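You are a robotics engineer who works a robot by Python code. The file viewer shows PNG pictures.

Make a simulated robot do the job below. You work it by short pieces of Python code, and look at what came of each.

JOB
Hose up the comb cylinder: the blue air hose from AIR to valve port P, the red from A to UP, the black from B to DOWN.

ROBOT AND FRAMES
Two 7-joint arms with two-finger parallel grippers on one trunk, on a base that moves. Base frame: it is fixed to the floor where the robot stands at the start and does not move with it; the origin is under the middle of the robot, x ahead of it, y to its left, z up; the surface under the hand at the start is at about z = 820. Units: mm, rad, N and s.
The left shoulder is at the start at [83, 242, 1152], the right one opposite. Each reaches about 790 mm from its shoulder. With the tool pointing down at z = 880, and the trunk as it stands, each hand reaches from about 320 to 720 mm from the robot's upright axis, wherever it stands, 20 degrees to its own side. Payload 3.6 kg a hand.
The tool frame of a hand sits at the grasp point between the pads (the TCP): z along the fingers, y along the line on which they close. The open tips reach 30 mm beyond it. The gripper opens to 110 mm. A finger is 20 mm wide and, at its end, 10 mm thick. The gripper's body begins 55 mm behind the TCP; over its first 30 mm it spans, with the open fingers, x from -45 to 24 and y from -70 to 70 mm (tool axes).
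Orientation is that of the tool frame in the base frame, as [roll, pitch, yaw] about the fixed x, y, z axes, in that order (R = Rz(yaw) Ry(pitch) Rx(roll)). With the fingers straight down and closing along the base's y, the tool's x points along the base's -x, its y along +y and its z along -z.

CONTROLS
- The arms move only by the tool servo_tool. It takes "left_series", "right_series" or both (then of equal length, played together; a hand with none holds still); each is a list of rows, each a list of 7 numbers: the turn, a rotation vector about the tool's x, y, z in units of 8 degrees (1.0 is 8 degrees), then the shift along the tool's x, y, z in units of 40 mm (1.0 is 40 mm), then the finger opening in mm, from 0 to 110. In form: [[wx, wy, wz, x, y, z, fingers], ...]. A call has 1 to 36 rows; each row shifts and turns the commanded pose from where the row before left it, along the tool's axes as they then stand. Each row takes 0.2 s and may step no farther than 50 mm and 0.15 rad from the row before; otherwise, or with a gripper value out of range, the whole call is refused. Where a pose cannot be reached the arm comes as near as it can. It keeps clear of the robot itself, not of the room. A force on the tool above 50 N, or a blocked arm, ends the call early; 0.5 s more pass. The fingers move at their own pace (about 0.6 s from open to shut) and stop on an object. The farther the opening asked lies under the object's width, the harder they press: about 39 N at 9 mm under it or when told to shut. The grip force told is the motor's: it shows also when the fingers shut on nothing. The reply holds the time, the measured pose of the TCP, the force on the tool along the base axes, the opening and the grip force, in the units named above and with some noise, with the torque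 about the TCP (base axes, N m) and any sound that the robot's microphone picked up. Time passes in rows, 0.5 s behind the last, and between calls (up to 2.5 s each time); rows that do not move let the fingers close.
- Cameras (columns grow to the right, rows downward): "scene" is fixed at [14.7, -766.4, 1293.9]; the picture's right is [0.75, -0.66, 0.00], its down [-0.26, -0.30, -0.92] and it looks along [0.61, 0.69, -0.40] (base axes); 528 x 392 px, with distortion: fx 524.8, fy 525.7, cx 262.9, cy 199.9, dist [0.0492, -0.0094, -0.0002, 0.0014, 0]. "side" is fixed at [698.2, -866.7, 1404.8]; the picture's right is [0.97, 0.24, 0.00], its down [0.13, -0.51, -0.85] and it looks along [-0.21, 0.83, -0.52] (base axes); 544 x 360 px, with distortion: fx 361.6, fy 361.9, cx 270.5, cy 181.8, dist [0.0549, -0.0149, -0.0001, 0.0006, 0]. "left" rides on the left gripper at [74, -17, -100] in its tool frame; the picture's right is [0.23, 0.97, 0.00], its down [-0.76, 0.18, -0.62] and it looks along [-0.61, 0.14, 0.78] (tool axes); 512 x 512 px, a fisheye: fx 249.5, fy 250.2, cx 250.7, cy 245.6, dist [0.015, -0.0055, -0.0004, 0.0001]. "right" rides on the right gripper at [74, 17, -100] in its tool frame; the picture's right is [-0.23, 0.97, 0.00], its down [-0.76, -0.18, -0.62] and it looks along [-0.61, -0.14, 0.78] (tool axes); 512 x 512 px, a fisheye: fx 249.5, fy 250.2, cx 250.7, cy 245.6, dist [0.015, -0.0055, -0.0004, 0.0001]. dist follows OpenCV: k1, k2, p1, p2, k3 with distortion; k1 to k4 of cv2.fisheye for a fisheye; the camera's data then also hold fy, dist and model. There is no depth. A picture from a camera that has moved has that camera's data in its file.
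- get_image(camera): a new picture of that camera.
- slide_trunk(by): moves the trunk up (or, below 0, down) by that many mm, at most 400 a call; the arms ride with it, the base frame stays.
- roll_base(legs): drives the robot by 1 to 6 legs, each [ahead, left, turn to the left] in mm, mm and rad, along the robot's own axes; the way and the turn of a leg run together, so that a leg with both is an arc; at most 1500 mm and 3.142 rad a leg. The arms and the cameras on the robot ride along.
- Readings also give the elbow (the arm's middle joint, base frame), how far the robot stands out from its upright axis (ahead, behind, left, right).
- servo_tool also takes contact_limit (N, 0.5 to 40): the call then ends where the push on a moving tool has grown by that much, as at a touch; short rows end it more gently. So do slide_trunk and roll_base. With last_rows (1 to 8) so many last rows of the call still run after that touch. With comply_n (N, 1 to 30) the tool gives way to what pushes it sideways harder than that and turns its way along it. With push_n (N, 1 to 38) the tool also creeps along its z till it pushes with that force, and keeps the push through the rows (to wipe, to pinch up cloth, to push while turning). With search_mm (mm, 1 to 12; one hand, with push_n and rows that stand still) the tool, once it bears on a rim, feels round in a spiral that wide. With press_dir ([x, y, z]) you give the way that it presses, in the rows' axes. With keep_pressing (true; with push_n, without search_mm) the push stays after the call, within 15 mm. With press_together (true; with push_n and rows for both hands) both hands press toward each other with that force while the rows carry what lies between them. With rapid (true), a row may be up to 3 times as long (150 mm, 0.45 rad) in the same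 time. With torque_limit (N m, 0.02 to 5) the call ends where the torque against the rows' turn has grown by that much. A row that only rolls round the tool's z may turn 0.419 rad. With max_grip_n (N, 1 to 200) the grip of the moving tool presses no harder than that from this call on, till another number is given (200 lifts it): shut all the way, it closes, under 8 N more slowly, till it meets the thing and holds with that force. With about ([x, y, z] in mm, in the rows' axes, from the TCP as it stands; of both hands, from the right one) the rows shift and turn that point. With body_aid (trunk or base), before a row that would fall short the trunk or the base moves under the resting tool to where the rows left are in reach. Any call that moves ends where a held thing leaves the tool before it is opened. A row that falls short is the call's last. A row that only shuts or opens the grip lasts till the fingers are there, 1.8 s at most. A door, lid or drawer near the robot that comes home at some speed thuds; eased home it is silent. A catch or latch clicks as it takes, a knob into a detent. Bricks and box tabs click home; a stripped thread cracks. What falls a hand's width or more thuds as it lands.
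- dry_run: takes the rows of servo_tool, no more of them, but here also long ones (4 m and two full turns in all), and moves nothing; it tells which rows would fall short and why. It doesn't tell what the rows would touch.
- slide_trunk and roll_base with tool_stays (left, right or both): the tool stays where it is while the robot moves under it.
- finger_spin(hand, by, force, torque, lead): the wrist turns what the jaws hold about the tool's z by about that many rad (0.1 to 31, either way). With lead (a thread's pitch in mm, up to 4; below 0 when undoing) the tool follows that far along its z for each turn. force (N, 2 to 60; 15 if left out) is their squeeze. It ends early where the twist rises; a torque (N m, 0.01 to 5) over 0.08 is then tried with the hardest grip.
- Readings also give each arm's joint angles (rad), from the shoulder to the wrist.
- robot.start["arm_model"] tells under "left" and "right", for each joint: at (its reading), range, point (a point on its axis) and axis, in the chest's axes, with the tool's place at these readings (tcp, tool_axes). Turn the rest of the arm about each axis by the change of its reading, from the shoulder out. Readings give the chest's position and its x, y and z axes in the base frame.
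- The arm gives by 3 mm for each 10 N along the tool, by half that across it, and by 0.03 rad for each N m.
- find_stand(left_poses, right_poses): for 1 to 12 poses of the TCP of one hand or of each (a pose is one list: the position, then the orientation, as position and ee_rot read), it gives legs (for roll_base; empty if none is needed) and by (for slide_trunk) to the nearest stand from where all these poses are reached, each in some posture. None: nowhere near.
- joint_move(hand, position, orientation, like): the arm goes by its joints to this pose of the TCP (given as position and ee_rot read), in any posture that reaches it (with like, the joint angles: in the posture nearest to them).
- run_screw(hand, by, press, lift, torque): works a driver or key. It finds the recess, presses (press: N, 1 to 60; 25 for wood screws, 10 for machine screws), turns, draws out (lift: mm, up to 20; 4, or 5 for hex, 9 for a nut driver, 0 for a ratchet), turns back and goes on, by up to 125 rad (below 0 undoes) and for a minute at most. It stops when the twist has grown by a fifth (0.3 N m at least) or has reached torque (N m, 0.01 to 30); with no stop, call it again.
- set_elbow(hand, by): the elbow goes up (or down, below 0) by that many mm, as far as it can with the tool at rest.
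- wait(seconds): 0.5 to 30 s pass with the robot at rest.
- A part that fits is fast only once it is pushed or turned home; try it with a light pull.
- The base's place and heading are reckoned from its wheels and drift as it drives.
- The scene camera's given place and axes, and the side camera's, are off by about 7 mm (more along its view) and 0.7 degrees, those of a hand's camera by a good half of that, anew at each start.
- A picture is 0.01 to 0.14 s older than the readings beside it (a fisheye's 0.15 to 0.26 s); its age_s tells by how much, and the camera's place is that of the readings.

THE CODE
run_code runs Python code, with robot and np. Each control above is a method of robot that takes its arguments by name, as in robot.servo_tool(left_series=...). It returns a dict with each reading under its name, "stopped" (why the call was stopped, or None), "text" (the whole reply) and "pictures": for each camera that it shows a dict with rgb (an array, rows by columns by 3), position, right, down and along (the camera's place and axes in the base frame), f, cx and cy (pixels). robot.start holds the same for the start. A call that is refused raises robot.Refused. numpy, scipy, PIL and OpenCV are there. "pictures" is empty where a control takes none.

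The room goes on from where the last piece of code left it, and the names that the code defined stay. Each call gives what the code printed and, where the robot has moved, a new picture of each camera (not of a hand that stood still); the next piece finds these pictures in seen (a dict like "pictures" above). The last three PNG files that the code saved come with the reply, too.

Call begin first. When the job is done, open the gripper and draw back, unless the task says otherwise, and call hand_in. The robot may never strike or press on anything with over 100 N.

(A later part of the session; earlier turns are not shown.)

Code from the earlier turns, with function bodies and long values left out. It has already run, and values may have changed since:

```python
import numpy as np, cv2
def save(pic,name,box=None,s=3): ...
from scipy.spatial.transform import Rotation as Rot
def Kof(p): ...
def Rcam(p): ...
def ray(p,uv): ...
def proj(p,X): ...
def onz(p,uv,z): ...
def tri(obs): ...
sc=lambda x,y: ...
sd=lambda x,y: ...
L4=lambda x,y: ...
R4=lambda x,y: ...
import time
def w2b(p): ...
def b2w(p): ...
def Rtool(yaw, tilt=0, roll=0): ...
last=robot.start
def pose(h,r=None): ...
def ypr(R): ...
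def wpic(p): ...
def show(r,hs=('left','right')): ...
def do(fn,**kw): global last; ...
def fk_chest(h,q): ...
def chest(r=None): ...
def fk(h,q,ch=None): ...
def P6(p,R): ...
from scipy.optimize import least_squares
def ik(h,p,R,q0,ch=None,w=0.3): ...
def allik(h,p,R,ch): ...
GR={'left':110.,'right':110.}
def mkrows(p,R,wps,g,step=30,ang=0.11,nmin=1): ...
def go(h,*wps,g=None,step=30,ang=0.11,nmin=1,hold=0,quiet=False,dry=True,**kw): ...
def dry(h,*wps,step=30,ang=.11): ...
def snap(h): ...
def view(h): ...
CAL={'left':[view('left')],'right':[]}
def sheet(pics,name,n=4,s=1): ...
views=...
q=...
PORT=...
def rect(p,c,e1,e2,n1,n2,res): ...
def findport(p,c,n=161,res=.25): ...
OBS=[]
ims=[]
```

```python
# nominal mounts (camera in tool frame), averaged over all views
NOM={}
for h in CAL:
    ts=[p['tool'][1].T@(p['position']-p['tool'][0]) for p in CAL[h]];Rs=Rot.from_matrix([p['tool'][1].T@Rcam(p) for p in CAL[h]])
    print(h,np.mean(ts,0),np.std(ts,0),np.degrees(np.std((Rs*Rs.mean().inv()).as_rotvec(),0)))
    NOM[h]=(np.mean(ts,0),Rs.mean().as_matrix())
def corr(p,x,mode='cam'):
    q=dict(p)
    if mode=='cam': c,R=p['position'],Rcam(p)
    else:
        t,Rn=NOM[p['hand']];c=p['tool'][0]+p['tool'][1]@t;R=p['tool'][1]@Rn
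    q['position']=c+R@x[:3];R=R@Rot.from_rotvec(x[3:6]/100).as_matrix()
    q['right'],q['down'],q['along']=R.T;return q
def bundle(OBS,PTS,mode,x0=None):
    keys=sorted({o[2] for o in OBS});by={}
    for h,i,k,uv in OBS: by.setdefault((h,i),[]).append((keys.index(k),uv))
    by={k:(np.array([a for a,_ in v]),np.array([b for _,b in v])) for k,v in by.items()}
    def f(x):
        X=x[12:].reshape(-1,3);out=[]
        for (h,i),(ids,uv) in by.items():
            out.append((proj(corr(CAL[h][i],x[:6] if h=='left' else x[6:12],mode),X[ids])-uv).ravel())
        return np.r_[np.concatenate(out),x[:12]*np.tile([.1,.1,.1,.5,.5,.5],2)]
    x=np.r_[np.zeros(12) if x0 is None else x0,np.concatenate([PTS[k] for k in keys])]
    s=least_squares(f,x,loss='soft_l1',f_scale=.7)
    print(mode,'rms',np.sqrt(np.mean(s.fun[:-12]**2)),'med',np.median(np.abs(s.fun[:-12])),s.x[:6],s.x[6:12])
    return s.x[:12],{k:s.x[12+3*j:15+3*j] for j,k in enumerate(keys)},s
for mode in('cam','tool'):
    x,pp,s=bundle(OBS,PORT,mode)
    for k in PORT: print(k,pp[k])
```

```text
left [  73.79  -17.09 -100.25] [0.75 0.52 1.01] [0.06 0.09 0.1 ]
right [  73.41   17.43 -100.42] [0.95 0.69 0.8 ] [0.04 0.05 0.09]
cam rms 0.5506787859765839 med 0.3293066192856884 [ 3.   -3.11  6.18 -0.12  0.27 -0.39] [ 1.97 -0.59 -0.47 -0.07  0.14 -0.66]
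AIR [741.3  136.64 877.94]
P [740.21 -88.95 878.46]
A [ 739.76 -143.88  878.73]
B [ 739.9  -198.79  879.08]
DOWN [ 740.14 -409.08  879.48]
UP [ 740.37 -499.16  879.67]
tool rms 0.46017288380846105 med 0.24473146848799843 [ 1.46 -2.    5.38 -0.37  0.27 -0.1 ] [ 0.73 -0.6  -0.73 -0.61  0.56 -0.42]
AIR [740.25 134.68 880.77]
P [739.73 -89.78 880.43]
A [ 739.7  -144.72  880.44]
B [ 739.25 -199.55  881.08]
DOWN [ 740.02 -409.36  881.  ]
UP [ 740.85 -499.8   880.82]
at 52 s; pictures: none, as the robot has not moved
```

```python
def basecam(p):
    t,Rn=NOM[p['hand']];c=p['tool'][0]+p['tool'][1]@t;R=p['tool'][1]@Rn
    return (c+p['position'])/2,Rot.from_matrix([R,Rcam(p)]).mean().as_matrix()
def corr(p,x,mode='mean',e=None):
    q=dict(p)
    if mode=='mean':
        if 'bc' not in p: p['bc']=basecam(p)
        c,R=p['bc']
    elif mode=='cam': c,R=p['position'],Rcam(p)
    else:
        t,Rn=NOM[p['hand']];c=p['tool'][0]+p['tool'][1]@t;R=p['tool'][1]@Rn
    q['position']=c+R@x[:3];R=R@Rot.from_rotvec(x[3:6]/100).as_matrix()
    if e is not None:
        q['position']=q['position']+e[:3];R=Rot.from_rotvec(e[3:]/100).as_matrix()@R
    q['right'],q['down'],q['along']=R.T;return q
x,pp,s=bundle(OBS,PORT,'mean')
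XC={'left':x[:6],'right':x[6:]}
def woodmask(im):
    f=im.astype(float);return (f[...,0]>f[...,2]+12)&(f[...,0]>f[...,1])&(f[...,1]>f[...,2]+6)&(f[...,0]>85)&(f[...,1]>.72*f[...,0])
def hp(im):
    g=np.log(cv2.cvtColor(im,cv2.COLOR_RGB2GRAY).astype(np.float32)+5);return cv2.GaussianBlur(g,(0,0),1.2)-cv2.GaussianBlur(g,(0,0),6)
ZT=821.
TOBS=[];TP={}
CC={(h,i):corr(p,XC[h]) for h in CAL for i,p in enumerate(CAL[h])}
for u in range(430,700,30):
    for v in range(-560,340,30):
        c=np.array([u,v,ZT]);vs=[]
        for key,p in CC.items():
            d=c-p['position'];D=np.linalg.norm(d);uv=proj(p,c)
            if D>340 or -d[2]/D<.5 or not(20<uv[0]<492 and 20<uv[1]<300):continue
            im,X=rect(p,c,(0,-1,0),(-1,0,0),71,71,.6)
            if woodmask(im).mean()>.995: vs.append((D*D/-d[2],key,hp(im)))
        if len(vs)<3:continue
        vs.sort(key=lambda t:t[0]);T=vs[0][2][12:-12,12:-12];ob=[(*vs[0][1],(u,v),proj(CC[vs[0][1]],c))]
        for _,key,im in vs[1:]:
            m=cv2.matchTemplate(im,T,cv2.TM_CCOEFF_NORMED);j,i=np.unravel_index(m.argmax(),m.shape)
            if m.max()<.75 or not(0<i<24 and 0<j<24):continue
            cx_=m[j,i-1]+m[j,i+1]-2*m[j,i]
            if cx_>-.015: continue
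            di=(m[j,i-1]-m[j,i+1])/2/cx_;dj=(m[j-1,i]-m[j+1,i])/2/(m[j-1,i]+m[j+1,i]-2*m[j,i])
            ob.append((*key,(u,v),proj(CC[key],c+.6*np.array([-(j+dj-12),-(i+di-12),0]))))
        if len(ob)>=3:
            TOBS+=[(a_,b_,'t%d_%d'%k_,uv) for a_,b_,k_,uv in ob];TP['t%d_%d'%(u,v)]=c
print(len(TP),len(TOBS))
def bundle2(OBS,PTS):
    keys=sorted({o[2] for o in OBS});by={}
    for h,i,k,uv in OBS: by.setdefault((h,i),[]).append((keys.index(k),uv))
    by={k:(np.array([a for a,_ in v]),np.array([b for _,b in v])) for k,v in by.items()};nv=len(by)
    def f(x):
        E=x[12:12+6*nv].reshape(-1,6);X=x[12+6*nv:].reshape(-1,3);out=[]
        for j,((h,i),(ids,uv)) in enumerate(by.items()):
            out.append((proj(corr(CAL[h][i],x[:6] if h=='left' else x[6:12],'mean',E[j]),X[ids])-uv).ravel()/.25)
        return np.r_[np.concatenate(out),(E/np.array([.5,.5,.5,.1,.1,.1])).ravel(),x[:12]/np.tile([3,3,3,.6,.6,.6],2)]
    x=np.r_[XC['left'],XC['right'],np.zeros(6*nv),np.concatenate([PTS[k] for k in keys])]
    s=least_squares(f,x,loss='soft_l1',f_scale=2,max_nfev=30)
    n=2*len(OBS);print('rms px',np.sqrt(np.mean(s.fun[:n]**2))*.25,s.x[:6],s.x[6:12])
    cov=np.linalg.inv(s.jac.T@s.jac);print('sd',np.sqrt(np.diag(cov))[:12])
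    E=s.x[12:12+6*nv].reshape(-1,6)
    return s.x[:12],{k:s.x[12+6*nv+3*j:15+6*nv+3*j] for j,k in enumerate(keys)},dict(zip(by,E))
t0=time.time()
x,pp,E=bundle2(OBS+TOBS,{**PORT,**TP});print(time.time()-t0)
for k in PORT: print(k,pp[k])
T=np.array([pp[k] for k in TP]);co=np.linalg.lstsq(np.c_[T[:,:2]-[600,-100],np.ones(len(T))],T[:,2],rcond=None)[0];print('table',co*[1000,1000,1],np.std(T[:,2]))
for (h,i),e in E.items():
    p=CAL[h][i];print(h,i,e,'cam-mean',p['position']-p['bc'][0])
```

```text
mean rms 0.40333128466924 med 0.1943648180042885 [ 2.23 -2.53  5.79 -0.22  0.27 -0.24] [ 1.23 -0.81 -0.63 -0.42  0.39 -0.53]
76 448
rms px 0.07233078445543405 [ 1.51 -2.96  4.74 -0.27  0.4  -0.28] [ 0.45 -1.78 -1.05 -0.58  0.21 -0.14]
sd [0.48 0.68 0.57 0.11 0.12 0.12 0.51 0.7  0.58 0.13 0.13 0.12]
24.16556406021118
AIR [739.9  135.08 879.59]
P [739.67 -90.01 879.5 ]
A [ 739.42 -145.06  879.53]
B [ 739.51 -199.93  879.49]
DOWN [ 739.54 -410.26  879.26]
UP [ 739.83 -500.83  879.09]
table [ -1.76   0.33 819.34] 0.20828500007564005
left 0 [ 0.4  -0.33 -0.5   0.02  0.01 -0.  ] cam-mean [-0.29  0.39  0.5 ]
left 1 [-0.24  0.37  0.17  0.05  0.02  0.05] cam-mean [-0.42  0.09  0.04]
left 2 [ 0.05 -0.38 -0.47 -0.04  0.   -0.04] cam-mean [-0.19  0.1  -0.03]
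left 3 [-0.34  0.69  0.4   0.09  0.07  0.07] cam-mean [ 0.56 -0.   -0.04]
left 4 [ 0.04  0.11 -0.21 -0.01 -0.02 -0.11] cam-mean [-0.46 -0.16 -0.43]
left 5 [-0.32 -0.37  0.3  -0.03  0.01  0.08] cam-mean [ 0.07 -0.36  0.92]
left 6 [ 0.09  0.11  0.33 -0.07 -0.03 -0.11] cam-mean [ 1.13 -0.14 -0.48]
left 7 [ 0.14  0.03 -0.61  0.02  0.02  0.03] cam-mean [ 0.2  -0.14  0.03]
left 8 [ 0.   -0.23  0.33 -0.03 -0.    0.02] cam-mean [-0.21  0.12 -0.31]
right 0 [-0.75  0.26  0.34  0.35  0.1  -0.08] cam-mean [ 0.35 -0.32  0.19]
right 1 [-0.17 -0.48 -0.45 -0.07  0.02  0.02] cam-mean [ 0.37 -0.03 -0.3 ]
right 2 [ 0.54  0.83  0.09  0.04 -0.06  0.04] cam-mean [-0.03 -0.15  0.02]
right 3 [-0.11 -0.25  0.2  -0.06 -0.01  0.01] cam-mean [-0.58  0.83 -0.35]
right 4 [ 0.11 -0.13 -0.05 -0.03 -0.02  0.03] cam-mean [-0.83 -0.32  0.54]
right 5 [ 0.52  0.71  0.39 -0.08 -0.04  0.07] cam-mean [ 0.35 -0.08 -0.28]
right 6 [ 0.33 -0.31 -0.49 -0.04 -0.05  0.  ] cam-mean [ 0.21  0.86 -0.32]
right 7 [-0.3  -0.3   0.06  0.01  0.03 -0.09] cam-mean [ 0.02 -0.46  0.12]
at 52 s; pictures: none, as the robot has not moved
```

```python
XC={'left':x[:6].copy(),'right':x[6:].copy()}
for k in PORT: PORT[k]=pp[k].copy()
TP={k:pp[k] for k in TP}
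CC={(h,i):corr(p,XC[h],'mean',E[(h,i)]) for h in CAL for i,p in enumerate(CAL[h])}
def cview(h):
    p=view(h);return corr(p,XC[h])
def top(p,c,z=826.5,size=(80,80),res=.16,grid=10):
    # picture: up = +u, left = +v
    n1,n2=int(size[0]/res)+1,int(size[1]/res)+1
    im,X=rect(p,(c[0],c[1],z),(0,-1,0),(-1,0,0),n1,n2,res);im=im.copy()
    for u in range(int(np.ceil((c[0]-size[1]/2)/grid))*grid,int(c[0]+size[1]/2)+1,grid):
        y=int(round((c[0]-u)/res+(n2-1)/2));cv2.line(im,(0,y),(8,y),(0,0,0),1);cv2.putText(im,str(u),(10,y+4),0,.4,(0,0,160),1)
        for v in range(int(np.ceil((c[1]-size[0]/2)/grid))*grid,int(c[1]+size[0]/2)+1,grid):
            xx=int(round((c[1]-v)/res+(n1-1)/2));cv2.circle(im,(xx,y),1,(0,200,0),-1)
    for v in range(int(np.ceil((c[1]-size[0]/2)/grid))*grid,int(c[1]+size[0]/2)+1,grid):
        xx=int(round((c[1]-v)/res+(n1-1)/2));cv2.line(im,(xx,0),(xx,8),(0,0,0),1);cv2.putText(im,str(v),(xx-14,20),0,.4,(0,0,160),1)
    return im
sheet([top(CC[('left',5)],(665,-100)),top(CC[('left',4)],(665,-100)),top(CC[('right',5)],(665,-100)),top(CC[('left',7)],(450,-140)),top(CC[('left',1)],(690,60)),top(CC[('right',0)],(490,-375))],'a.png',3)
```

```text
at 52 s; pictures: a.png
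```

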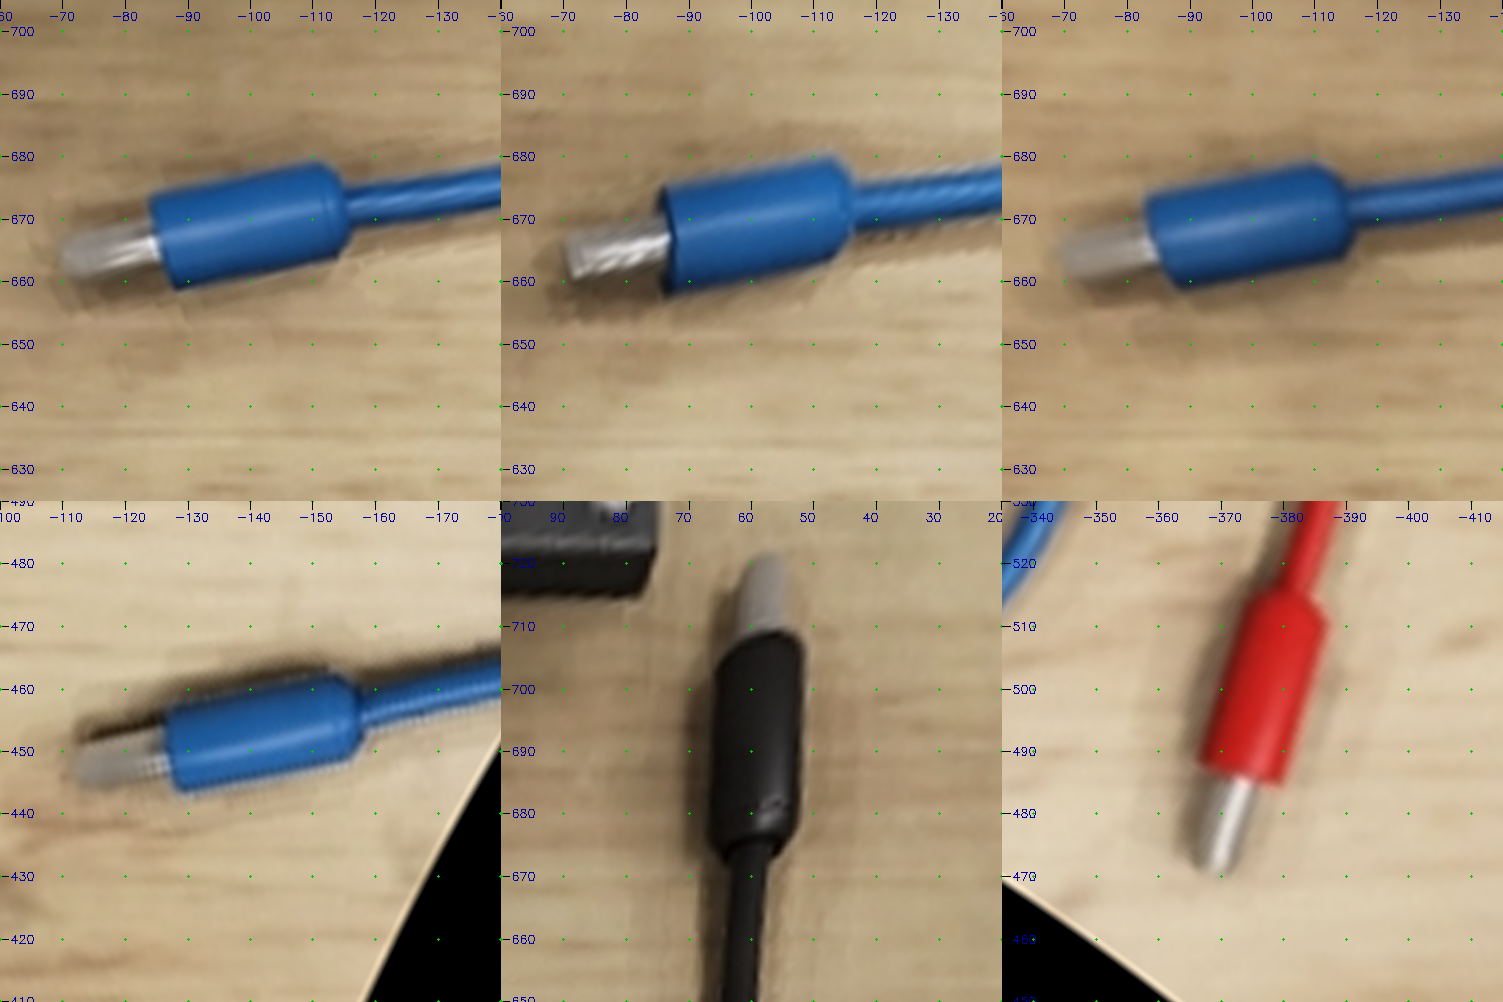

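```python
def front(p,c,size=(160,160),res=.32,grid=20,e1=(0,-1,0)):
    n1,n2=int(size[0]/res)+1,int(size[1]/res)+1
    im,X=rect(p,c,e1,(0,0,-1),n1,n2,res);im=im.copy();ax=int(np.argmax(np.abs(e1)));sg=e1[ax]
    hs=range(int(np.ceil((c[ax]-size[0]/2)/grid))*grid,int(c[ax]+size[0]/2)+1,grid)
    for z in range(int(np.ceil((c[2]-size[1]/2)/grid))*grid,int(c[2]+size[1]/2)+1,grid):
        y=int(round((c[2]-z)/res+(n2-1)/2));cv2.line(im,(0,y),(8,y),(0,0,0),1);cv2.putText(im,str(z),(10,y+4),0,.4,(255,0,0),1)
        for v in hs: cv2.circle(im,(int(round((v-c[ax])*sg/res+(n1-1)/2)),y),1,(0,220,0),-1)
    for v in hs:
        xx=int(round((v-c[ax])*sg/res+(n1-1)/2));cv2.line(im,(xx,0),(xx,8),(0,0,0),1);cv2.putText(im,str(v),(xx-14,20),0,.4,(255,0,0),1)
    return im
sheet([front(CC[('left',0)],(740,135,900)),front(CC[('left',6)],(752,135,900)),front(CC[('left',6)],(748,-120,900)),front(CC[('right',6)],(740,-145,900)),front(CC[('right',0)],(748,-145,900)),front(CC[('right',1)],(740,-455,900))],'a.png',3)
```

```text
at 52 s; pictures: a.png
```

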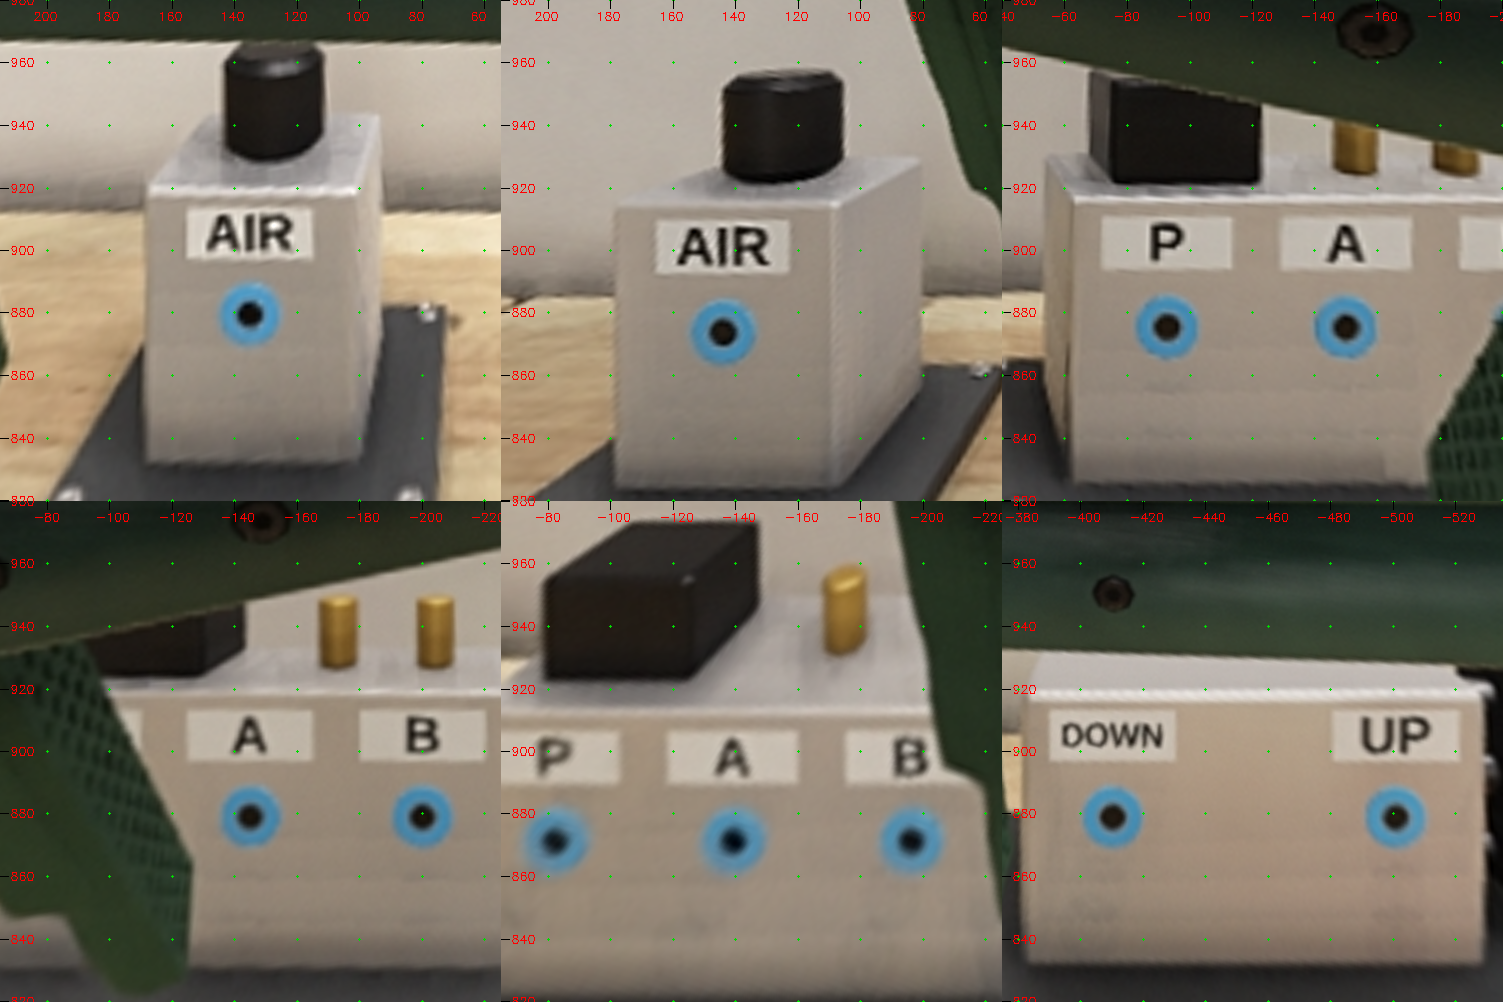

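```python
r=go('right',((540,-400,1120),Rtool(-20,10)))
W7=np.array([.5,.5,.5,.1,.1,.1,.02])
p=np.array([540,-420,1120.]);R=Rtool(70,10)
q0=np.array(last['right_joint angles'])
q,e=ik('right',p,R,[2.1,.8,-1.7,1.9,2.3,-1.7,0.3],chest(),w=W7);print(q,e)
for s in np.linspace(0,1,7): print(fk('right',q0+(q-q0)*s)[0])
```

```text
right p [ 536.52 -401.3  1122.1 ] ytr [-19.88   9.74   0.09] F [-0.66  0.93  0.1 ] gap 110.2 grip 0.0 q [ 2.38  1.06 -1.74  2.1  -2.01  2.11 -2.49]
   right joints allow a turn about the tool's z of : [5.934, -0.524]
   err [-3.48 -1.3   2.1 ] [0.17 0.21 0.12]
[ 2.23  1.17 -1.61  1.99  2.68 -2.09  0.37] 0.0004162719105649394
[ 537.33 -401.51 1123.12]
[ 517.11 -285.96 1158.41]
[ 533.96 -223.63 1275.64]
[ 622.51 -266.29 1353.35]
[ 693.95 -349.34 1293.44]
[ 652.68 -396.59 1173.68]
[ 540. -420. 1120.]
at 54 s; pictures: scene, right, side
```

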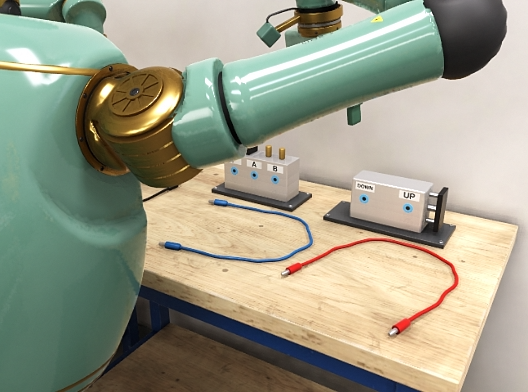

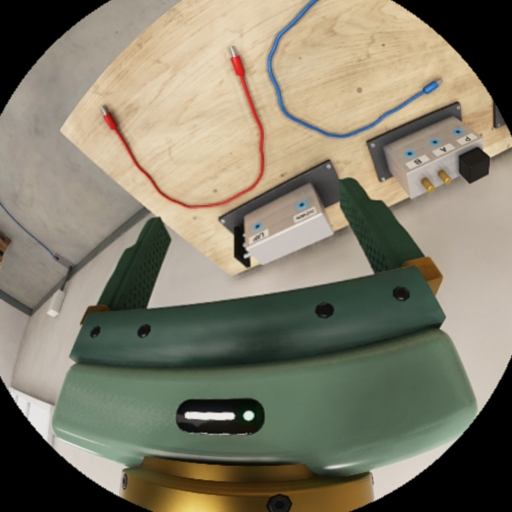

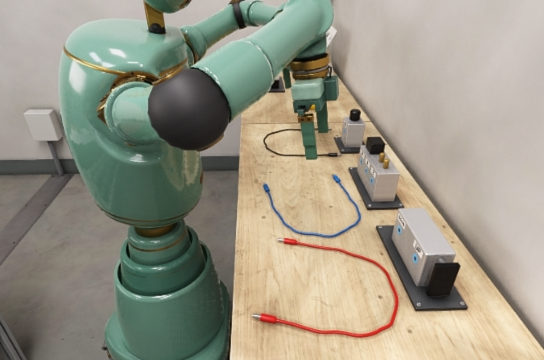

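```python
P=P6(p,R)
r=do(robot.joint_move,hand='right',position=P[:3],orientation=P[3:],like=list(q));show(r,('right',))
TILT=8.;ZG=25.85
def tcp_for(G,R,g=None): return np.array(G,float)-R@(np.array([0,0,ZG]) if g is None else np.array(g))
Rg=Rtool(100,TILT);G=np.array([451.5,-142,826.3])
w=(tcp_for(G+[0,0,70],Rg),Rg)
dry('left',((480,-40,1000),Rtool(70,8)),w)
r=go('left',((480,-40,1000),Rtool(70,8)),w,g=50)
v1=cview('left')
sheet([top(v1,G)],'a.png',1)
```

```text
right p [ 541.37 -419.62 1119.9 ] ytr [70.01 10.14  0.03] F [ 0.1  -0.03  0.8 ] gap 110.2 grip 0.0 q [ 2.15  1.17 -1.55  1.99  2.66 -2.09  0.37]
every row is in reach
left p [ 454.59 -146.3   920.  ] ytr [99.8   8.02 -0.02] F [ 0.24  0.45 -0.5 ] gap 50.1 grip 0.0 q [ 1.62  0.09 -1.62  1.91 -2.35  2.08 -0.27]
   left joints allow a turn about the tool's z of : [2.967, -3.491]
   err [ 2.46 -0.76 -1.9 ] [ 0.03 -0.02 -0.2 ]
at 65 s; pictures: scene, right, left, side, a.png
```

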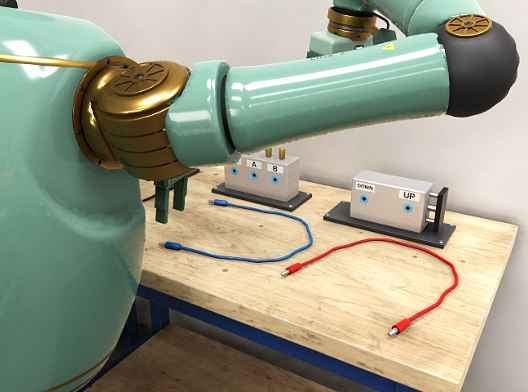

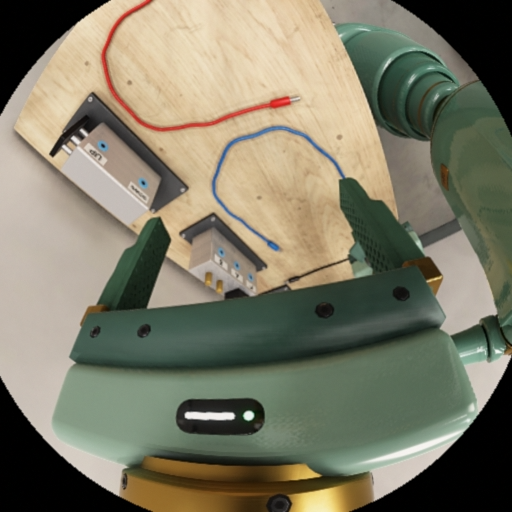

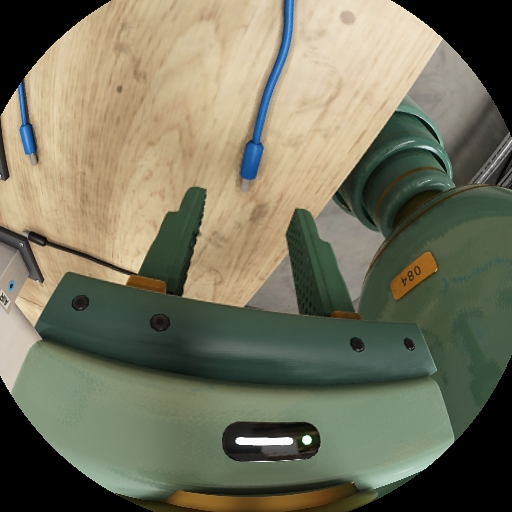

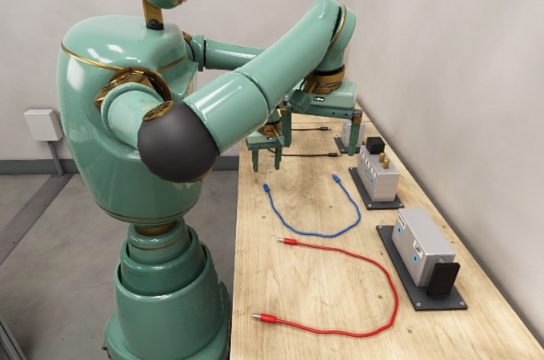

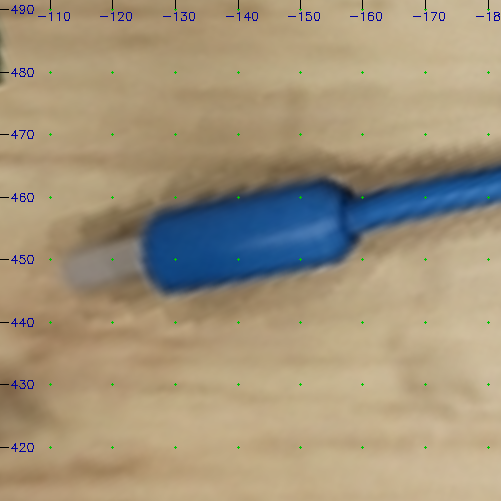

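```python
def settle(h,p,R,tol=.6,n=3,**kw):
    for i in range(n):
        pp_,RR=pose(h)
        if np.linalg.norm(pp_-p)<tol and Rot.from_matrix(RR.T@R).magnitude()<.005: break
        r=go(h,(p,R),quiet=True,**kw)
        if r['stopped']:break
    print('settled',pose(h)[0]-p,np.degrees(Rot.from_matrix(pose(h)[1]@R.T).as_rotvec()))
Rg=Rtool(101.7,TILT);G=np.array([453.9,-143.2,826.3])
go('left',(tcp_for(G+[0,0,16],Rg),Rg),g=36,step=15,quiet=True)
settle('left',tcp_for(G+[0,0,14],Rg),Rg)
v1=cview('left')
r=go('left',(tcp_for(G+[0,0,-3],Rg),Rg),step=1.5,contact_limit=3)
print(r['text'])
p,R=pose('left');print('G now',p+R@[0,0,ZG])
sheet([top(v1,G)],'a.png',1)
```

```text
settled [-0.55 -0.89  1.7 ] [-0.21 -0.01 -0.29]
left p [ 455.28 -146.09  851.4 ] ytr [101.94   7.85   0.15] F [ 0.86 -1.31  0.3 ] gap 36.2 grip 0.0 q [ 1.48  0.08 -1.71  1.84 -2.46  1.97 -0.23]
   left joints allow a turn about the tool's z of : [3.142, -3.491]
   err [0.65 0.63 2.5 ] [-0.18  0.11  0.24]
clock: 71.0
left_position: [478.1, -6.6, 851.4]
left_ee_rot: [3.139, 0.137, -1.066]
left_contact_force: [1.2, -1.0, 0.3]
left_moment: [-0.02, -0.04, -0.01]
left_finger_gap: 36.2
left_grip_force: 0.0
left_joint angles: [1.475, 0.084, -1.709, 1.841, -2.463, 1.974, -0.225]
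left_elbow: [439.7, 255.4, 1072.0]
right_position: [640.7, -244.3, 1118.9]
right_ee_rot: [3.141, 0.175, -1.623]
right_contact_force: [1.0, -0.7, 0.2]
right_moment: [0.0, 0.0, -0.01]
right_finger_gap: 110.2
right_grip_force: 0.0
right_joint angles: [2.143, 1.169, -1.548, 1.988, 2.655, -2.093, 0.37]
right_elbow: [502.4, -517.4, 1219.4]
left joints allow a turn about the tool's z of: [3.142, -3.491]
trunk travel left (down, up): [-274.0, 489.0]
robot x, y, heading: [144.9, -85.1, 0.3]
stands out: [498.0, 278.0, 305.0, 584.0]
chest position: [202.9, -68.6, 1161.2]
chest axes: [[0.9418, 0.2889, -0.1718], [-0.2933, 0.956, 0.0002], [0.1643, 0.0502, 0.9851]]
G now [ 454.48 -142.65  825.79]
at 71 s; pictures: scene, left, side, a.png
```

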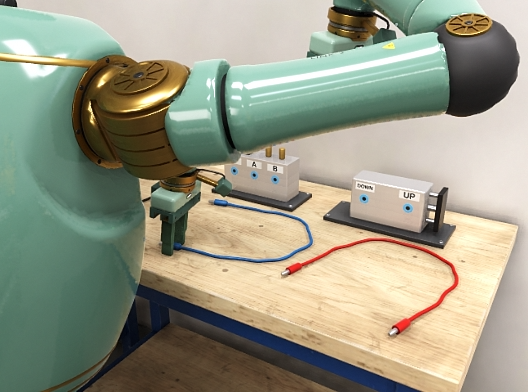

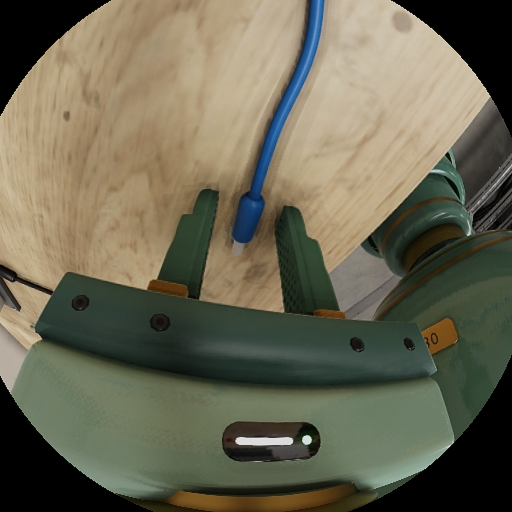

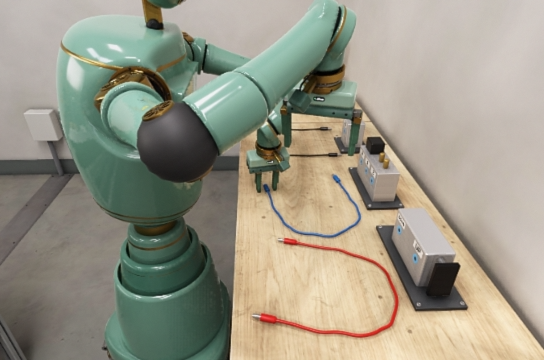

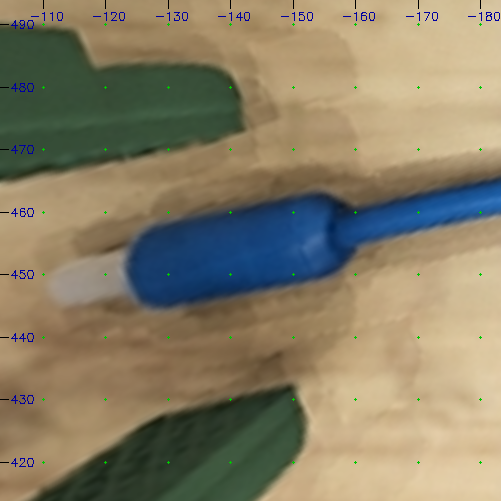

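```python
def rel(h,d,n=1,hold=0,g=None,**kw):
    # shift by d (bench axes) in n rows
    if g is not None: GR[h]=g
    p,R=pose(h);row=[0,0,0]+list(R.T@np.array(d,float)/n/40)+[GR[h]]
    r=do(robot.servo_tool,**{h+'_series':[row]*n+[[0]*6+[GR[h]]]*hold},**kw)
    p,R=pose(h);F=r.get(h+'_mean force',r[h+'_contact_force'])
    print(h,'tcp',p,'G',p+R@[0,0,ZG],ypr(R),'F',b2w(F),'gap',r[h+'_finger_gap'],r[h+'_grip_force'],r['stopped'],{k:r[k] for k in r if 'sound' in k or 'hear' in k or 'micro' in k})
    return r
rel('left',[0,0,0],hold=3)
for i in range(5):
    r=rel('left',[0,0,-.7],hold=3,contact_limit=4)
    if r['stopped'] or b2w(r.get('left_mean force',r['left_contact_force']))[2]>1.5:break
```

```text
left tcp [ 455.4  -146.03  851.4 ] G [ 454.57 -142.54  825.8 ] [102.01   7.96   0.2 ] F [-0.28 -0.01  1.1 ] gap 35.8 0.1 None {}
left tcp [ 455.4  -146.03  851.4 ] G [ 454.62 -142.53  825.8 ] [102.05   7.96   0.09] F [-1.43  0.93  3.71] gap 35.8 0.0 None {}
at 73 s; pictures: scene, side
```

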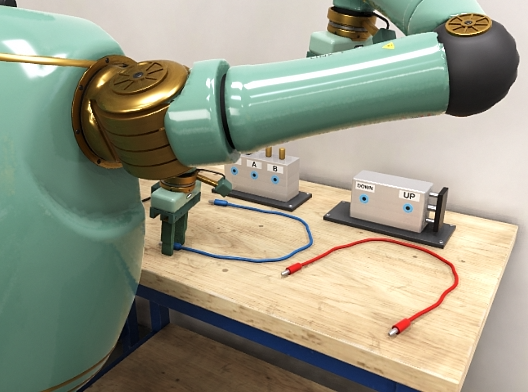

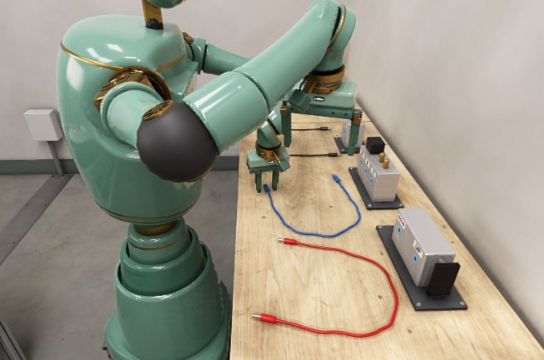

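```python
rel('left',[0,0,1.6],hold=2)
rel('left',[0,0,0],g=20,hold=1)
rel('left',[0,0,0],g=0,hold=3)
va=cview('left')
rel('left',[0,0,40],n=4,hold=2)
vb=cview('left')
def crop(p,box=(180,150,320,290),s=4):
    x0,y0,x1,y1=box
    return cv2.resize(np.asarray(p['rgb']).astype(np.uint8)[y0:y1,x0:x1],None,fx=s,fy=s,interpolation=cv2.INTER_CUBIC)
sheet([crop(va),crop(vb)],'a.png',2)
```

```text
left tcp [ 455.34 -145.9   852.  ] G [ 454.52 -142.49  826.39] [101.95   7.79   0.2 ] F [ 0.36  0.27 -0.07] gap 36.1 0.1 None {}
left tcp [ 454.61 -144.53  852.6 ] G [ 453.81 -141.04  827.  ] [101.89   7.96   0.15] F [ 0.11  0.21 -0.1 ] gap 20.0 0.1 None {}
left tcp [ 455.09 -144.68  853.1 ] G [ 454.28 -141.18  827.5 ] [101.89   7.96   0.15] F [0.07 0.03 0.04] gap 11.5 39.4 None {}
left tcp [ 454.41 -143.11  890.6 ] G [ 453.56 -139.63  865.  ] [101.9    7.96   0.26] F [-0.22 -0.27 -0.12] gap 11.5 39.2 None {}
at 78 s; pictures: scene, left, side, a.png
```

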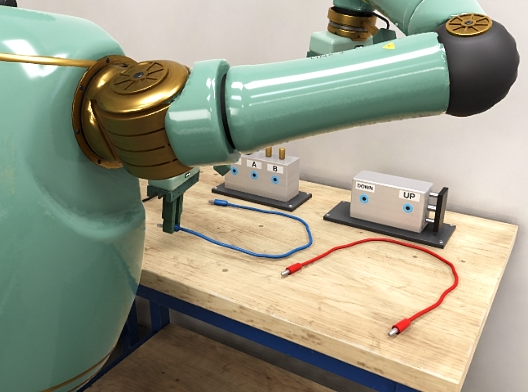

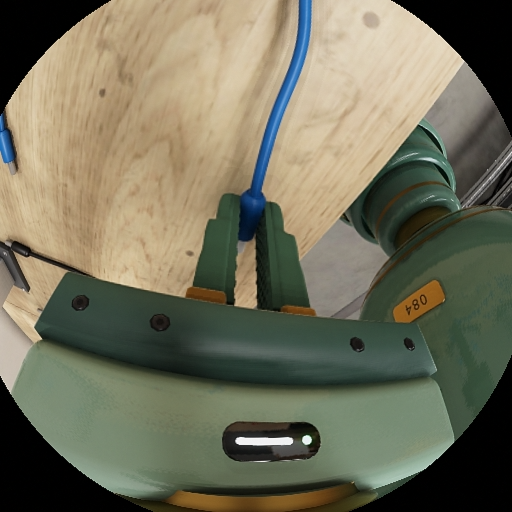

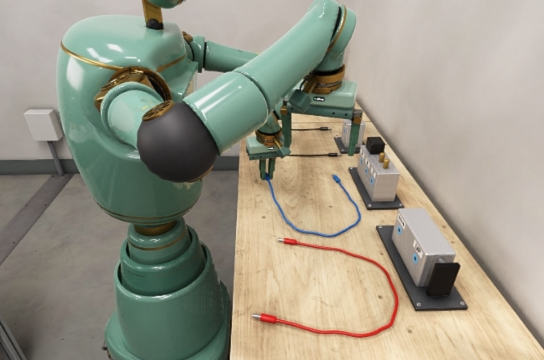

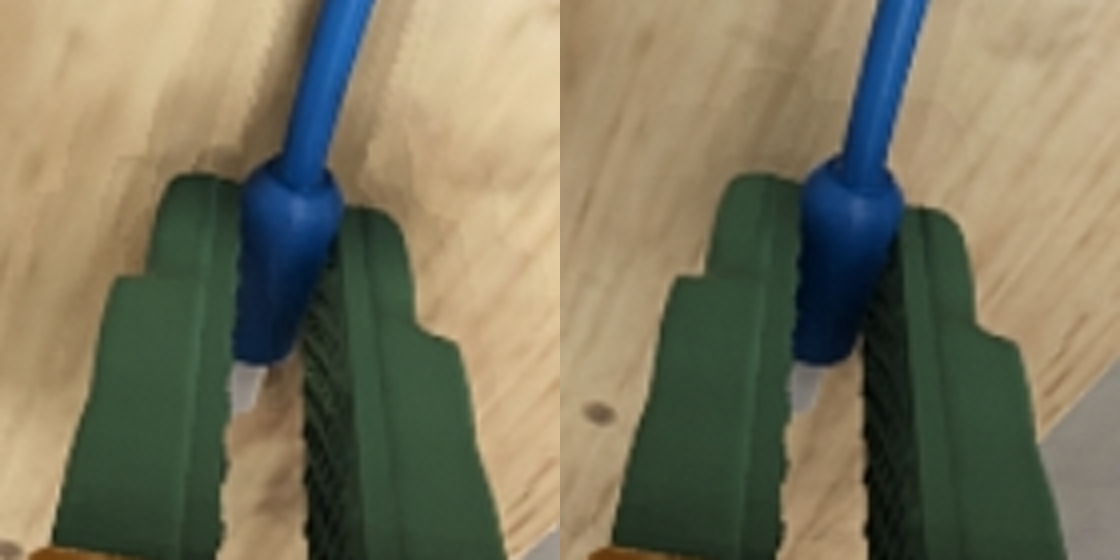

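```python
NOM['left']=(np.array([73.8,-17.1,-100.25]),NOM['left'][1])
def toolcam(p):
    h=p['hand'];t,Rn=NOM[h];x=XC[h];q=dict(p);q['position']=t+Rn@x[:3];R=Rn@Rot.from_rotvec(x[3:]/100).as_matrix();q['right'],q['down'],q['along']=R.T;return q
def plugpts(F,d,hose=0):
    # rings of the plug: F sleeve front centre, d towards tip
    d=np.array(d,float);d/=np.linalg.norm(d);e1=np.cross(d,[0.3,0.1,1.]);e1/=np.linalg.norm(e1);e2=np.cross(d,e1);t=np.linspace(0,2*np.pi,49)
    ring=lambda s,r: F+s*d+r*(np.cos(t)[:,None]*e1+np.sin(t)[:,None]*e2)
    return [np.r_[ring(0,3.5),ring(14.5,3.5),ring(16,2.7)],np.r_[ring(0,6.5),ring(-26,6.5),ring(-30,4.5)]]
def overlay(p,F,d,box=None,s=8,marks=(),half=35):
    if box is None:
        c=proj(p,np.array(F,float)-5*np.array(d)).astype(int);c=np.clip(c,half,511-half);box=(c[0]-half,c[1]-half,c[0]+half,c[1]+half)
    im=crop(p,box,s).copy();T=lambda uv:((uv-box[:2]+.5)*s-.5)
    for P_ in plugpts(np.array(F,float),d):
        hull=cv2.convexHull((T(proj(p,P_))*16).astype(np.int32));cv2.polylines(im,[hull],True,(255,255,0),1,cv2.LINE_AA,4)
    for m in marks:
        c=T(proj(p,m));cv2.drawMarker(im,(int(round(c[0])),int(round(c[1]))),(255,0,255),cv2.MARKER_CROSS,12,1)
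    return im
def inhand(gx=0,gz=0,pitch=TILT,gy=0):
    # plug axis through (0,gy,ZG+gz); sleeve front 16+gx ahead of it
    d=np.array([-np.cos(np.radians(pitch)),0,np.sin(np.radians(pitch))]);return np.array([0,gy,ZG+gz])+(16+gx)*d,d
sheet([overlay(toolcam(vb),*inhand(0,0)),overlay(toolcam(vb),*inhand(-1,0)),overlay(v1,np.array([450.7,-127.5,826.5]),Rg@inhand()[1])],'a.png',3)
```

```text
at 78 s; pictures: a.png
```

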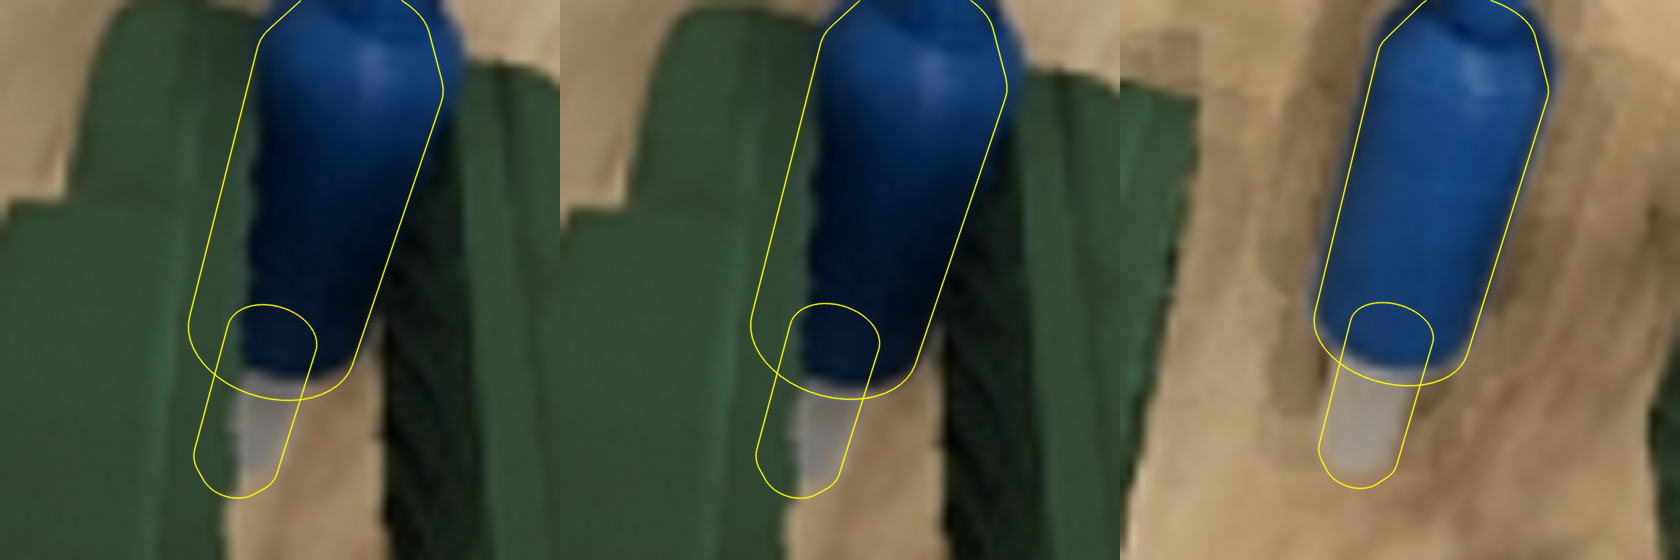

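```python
def plugpts(F,d,hose=0):
    d=np.array(d,float);d/=np.linalg.norm(d);e1=np.cross(d,[0.3,0.1,1.]);e1/=np.linalg.norm(e1);e2=np.cross(d,e1);t=np.linspace(0,2*np.pi,49)
    ring=lambda s,r: F+s*d+r*(np.cos(t)[:,None]*e1+np.sin(t)[:,None]*e2)
    return [np.r_[ring(0,3.5),ring(14.5,3.5),ring(16,2.7)],np.r_[ring(0,7),ring(-26,7),ring(-30,4.5)]]
w1=(np.array([470,-100,960.]),Rtool(85,8));w2=(np.array([540,-40,985.]),Rtool(45,8));w3=(np.array([600,-10,985.]),Rtool(10,8))
dry('left',w1,w2,w3)
r=go('left',w1,w2,w3,step=20,ang=.09)
wr=(np.array([595,-150,955.]),Rtool(100,40))
dry('right',((570,-300,1030),Rtool(90,30)),wr)
```

```text
every row is in reach
left p [599.84 -12.21 986.6 ] ytr [10.07  8.14 -0.03] F [1.48 0.38 0.6 ] gap 11.5 grip 38.8 q [ 1.95  0.54 -1.77  1.87 -2.09  1.7  -2.15]
   left joints allow a turn about the tool's z of : [0.873, -5.585]
   err [-0.16 -2.21  1.6 ] [-0.01 -0.14  0.07]
every row is in reach
at 83 s; pictures: scene, left, side
```

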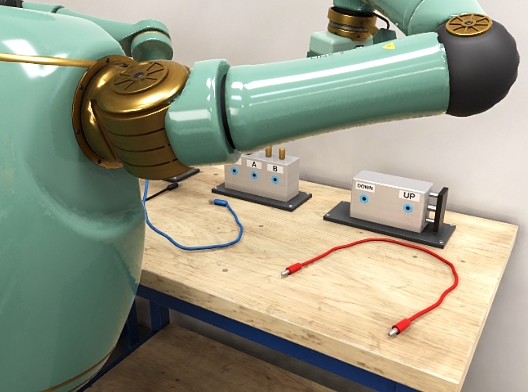

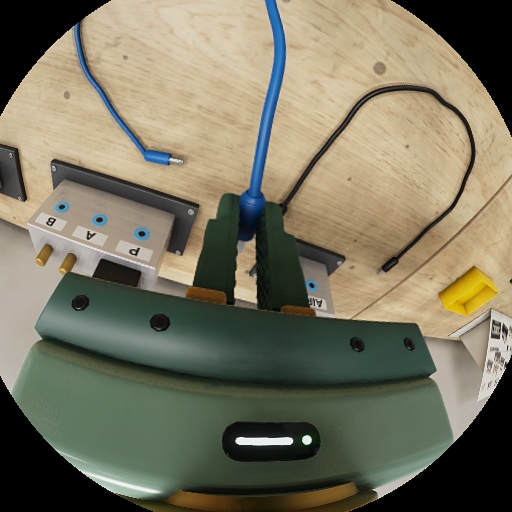

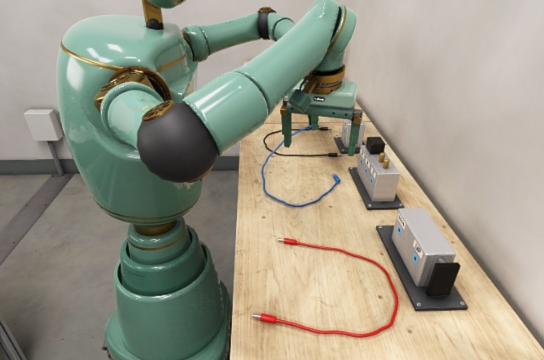

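```python
r=go('right',((570,-300,1030),Rtool(90,30)),(np.array([600,-140,955.]),Rtool(100,40)))
vr=cview('right');vl=cview('left')
def truetool(v):
    # best guess of tool pose behind a corrected view
    t=toolcam(v);R=Rcam(v)@Rcam(t).T;return v['position']-R@t['position'],R
def plugW(v,ih):
    p,R=truetool(v);return p+R@ih[0],R@ih[1]
ih=inhand(-3,0)
pL,RL=truetool(vl)
fm=[pL+RL@np.array([sx*10,-16,30]) for sx in(-1,1)]
sheet([overlay(vr,*plugW(vl,ih),marks=fm,half=40,s=9),overlay(toolcam(vl),*ih,half=40,s=9)],'a.png',2)
```

```text
right p [ 599.25 -136.57  952.9 ] ytr [100.11  39.99   0.16] F [-0.4  -0.61 -0.7 ] gap 110.2 grip 0.0 q [ 1.47  0.54 -1.39  1.68  2.15 -1.28 -0.38]
   right joints allow a turn about the tool's z of : [4.014, -2.793]
   err [-0.75  3.43 -2.1 ] [-0.03  0.15  0.11]
at 86 s; pictures: scene, right, side, a.png
```

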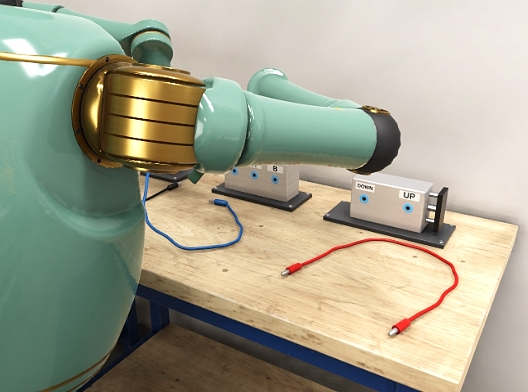

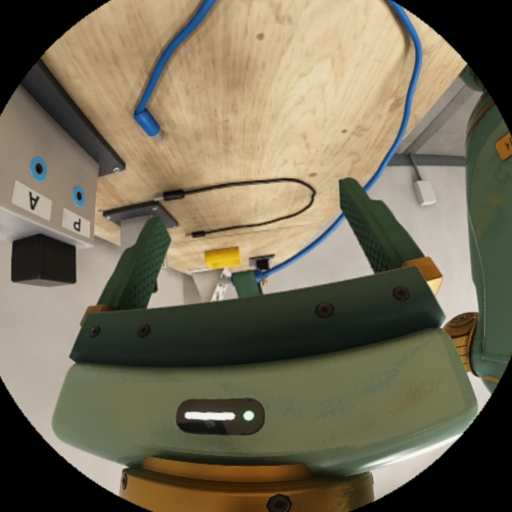

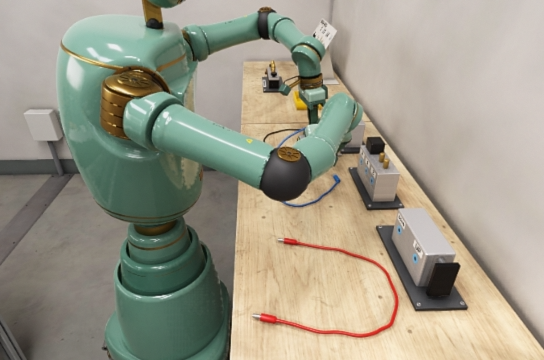

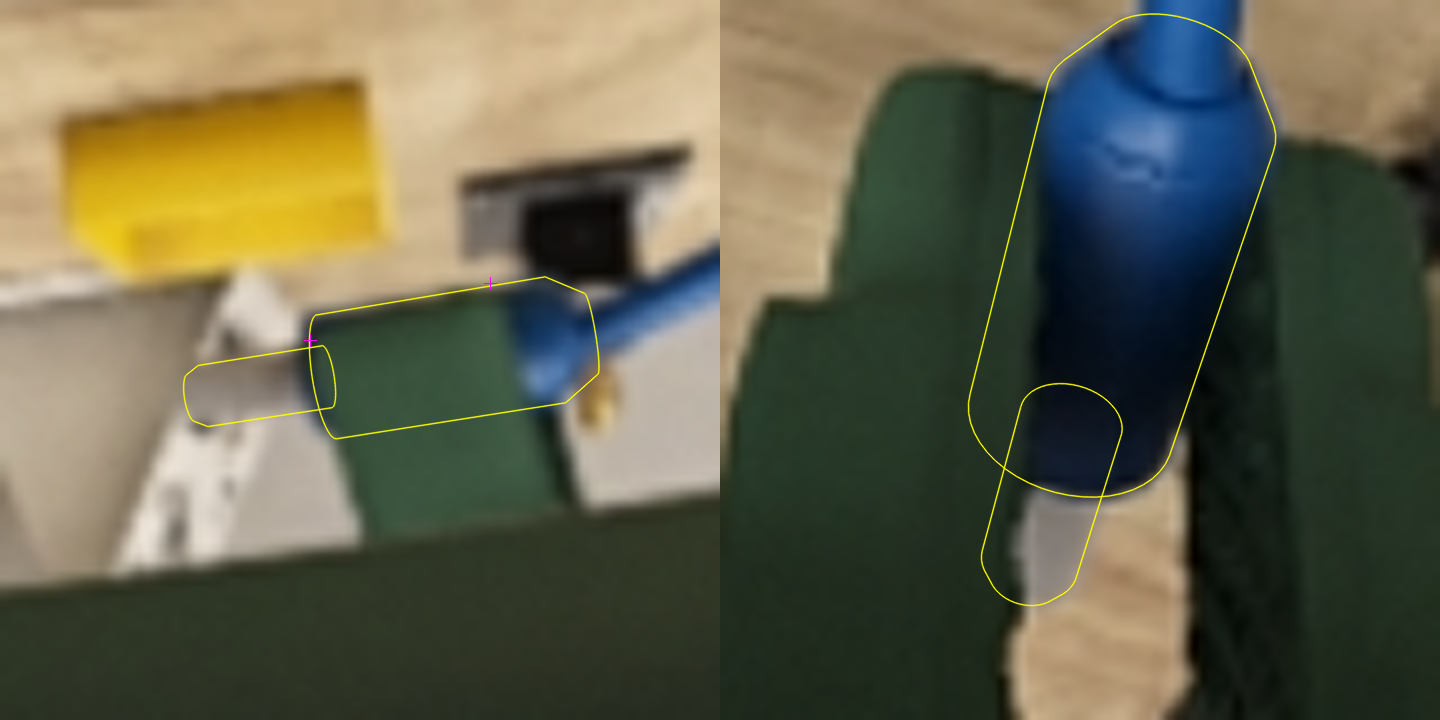

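```python
def tip_of(ih): return ih[0]+16*ih[1]
Ri=Rtool(0,TILT)
def pre(k,ih,gap,R=None,dz=0):
    R=Ri if R is None else R
    return PORT[k]+[-gap,0,dz]-R@tip_of(ih)
ws=[(np.array([600,110,960.]),Rtool(5,8)),(pre('AIR',ih,50,dz=10),Ri),(pre('AIR',ih,15),Ri)]
dry('left',*ws,(pre('AIR',ih,-18),Ri))
r=go('left',*ws,step=15)
vl=cview('left')
def portfix(v,k):
    o,im=findport(v,PORT[k]);return (None if o is None else o[1]-PORT[k])
F,d=plugW(vl,ih);print('tip-port',F+16*d-PORT['AIR'],d,portfix(vl,'AIR'))
sheet([overlay(vl,F,d,marks=[PORT['AIR']],half=45,s=8)],'a.png',1)
wr=(np.array([625,10,935.]),Rtool(72,38))
dry('right',wr)
```

```text
every row is in reach
left p [692.03 132.35 904.8 ] ytr [-0.06  7.85  0.03] F [-0.29  0.09 -1.1 ] gap 11.5 grip 38.7 q [ 1.82  0.74 -1.87  1.53 -2.02  1.45 -2.76]
   left joints allow a turn about the tool's z of : [0.175, -6.109]
   err [-0.27 -2.73 -0.39] [ 0.03  0.15 -0.06]
tip-port [-15.83  -2.09  -0.38] [ 1.  0. -0.] None
every row is in reach
at 91 s; pictures: scene, left, side, a.png
```

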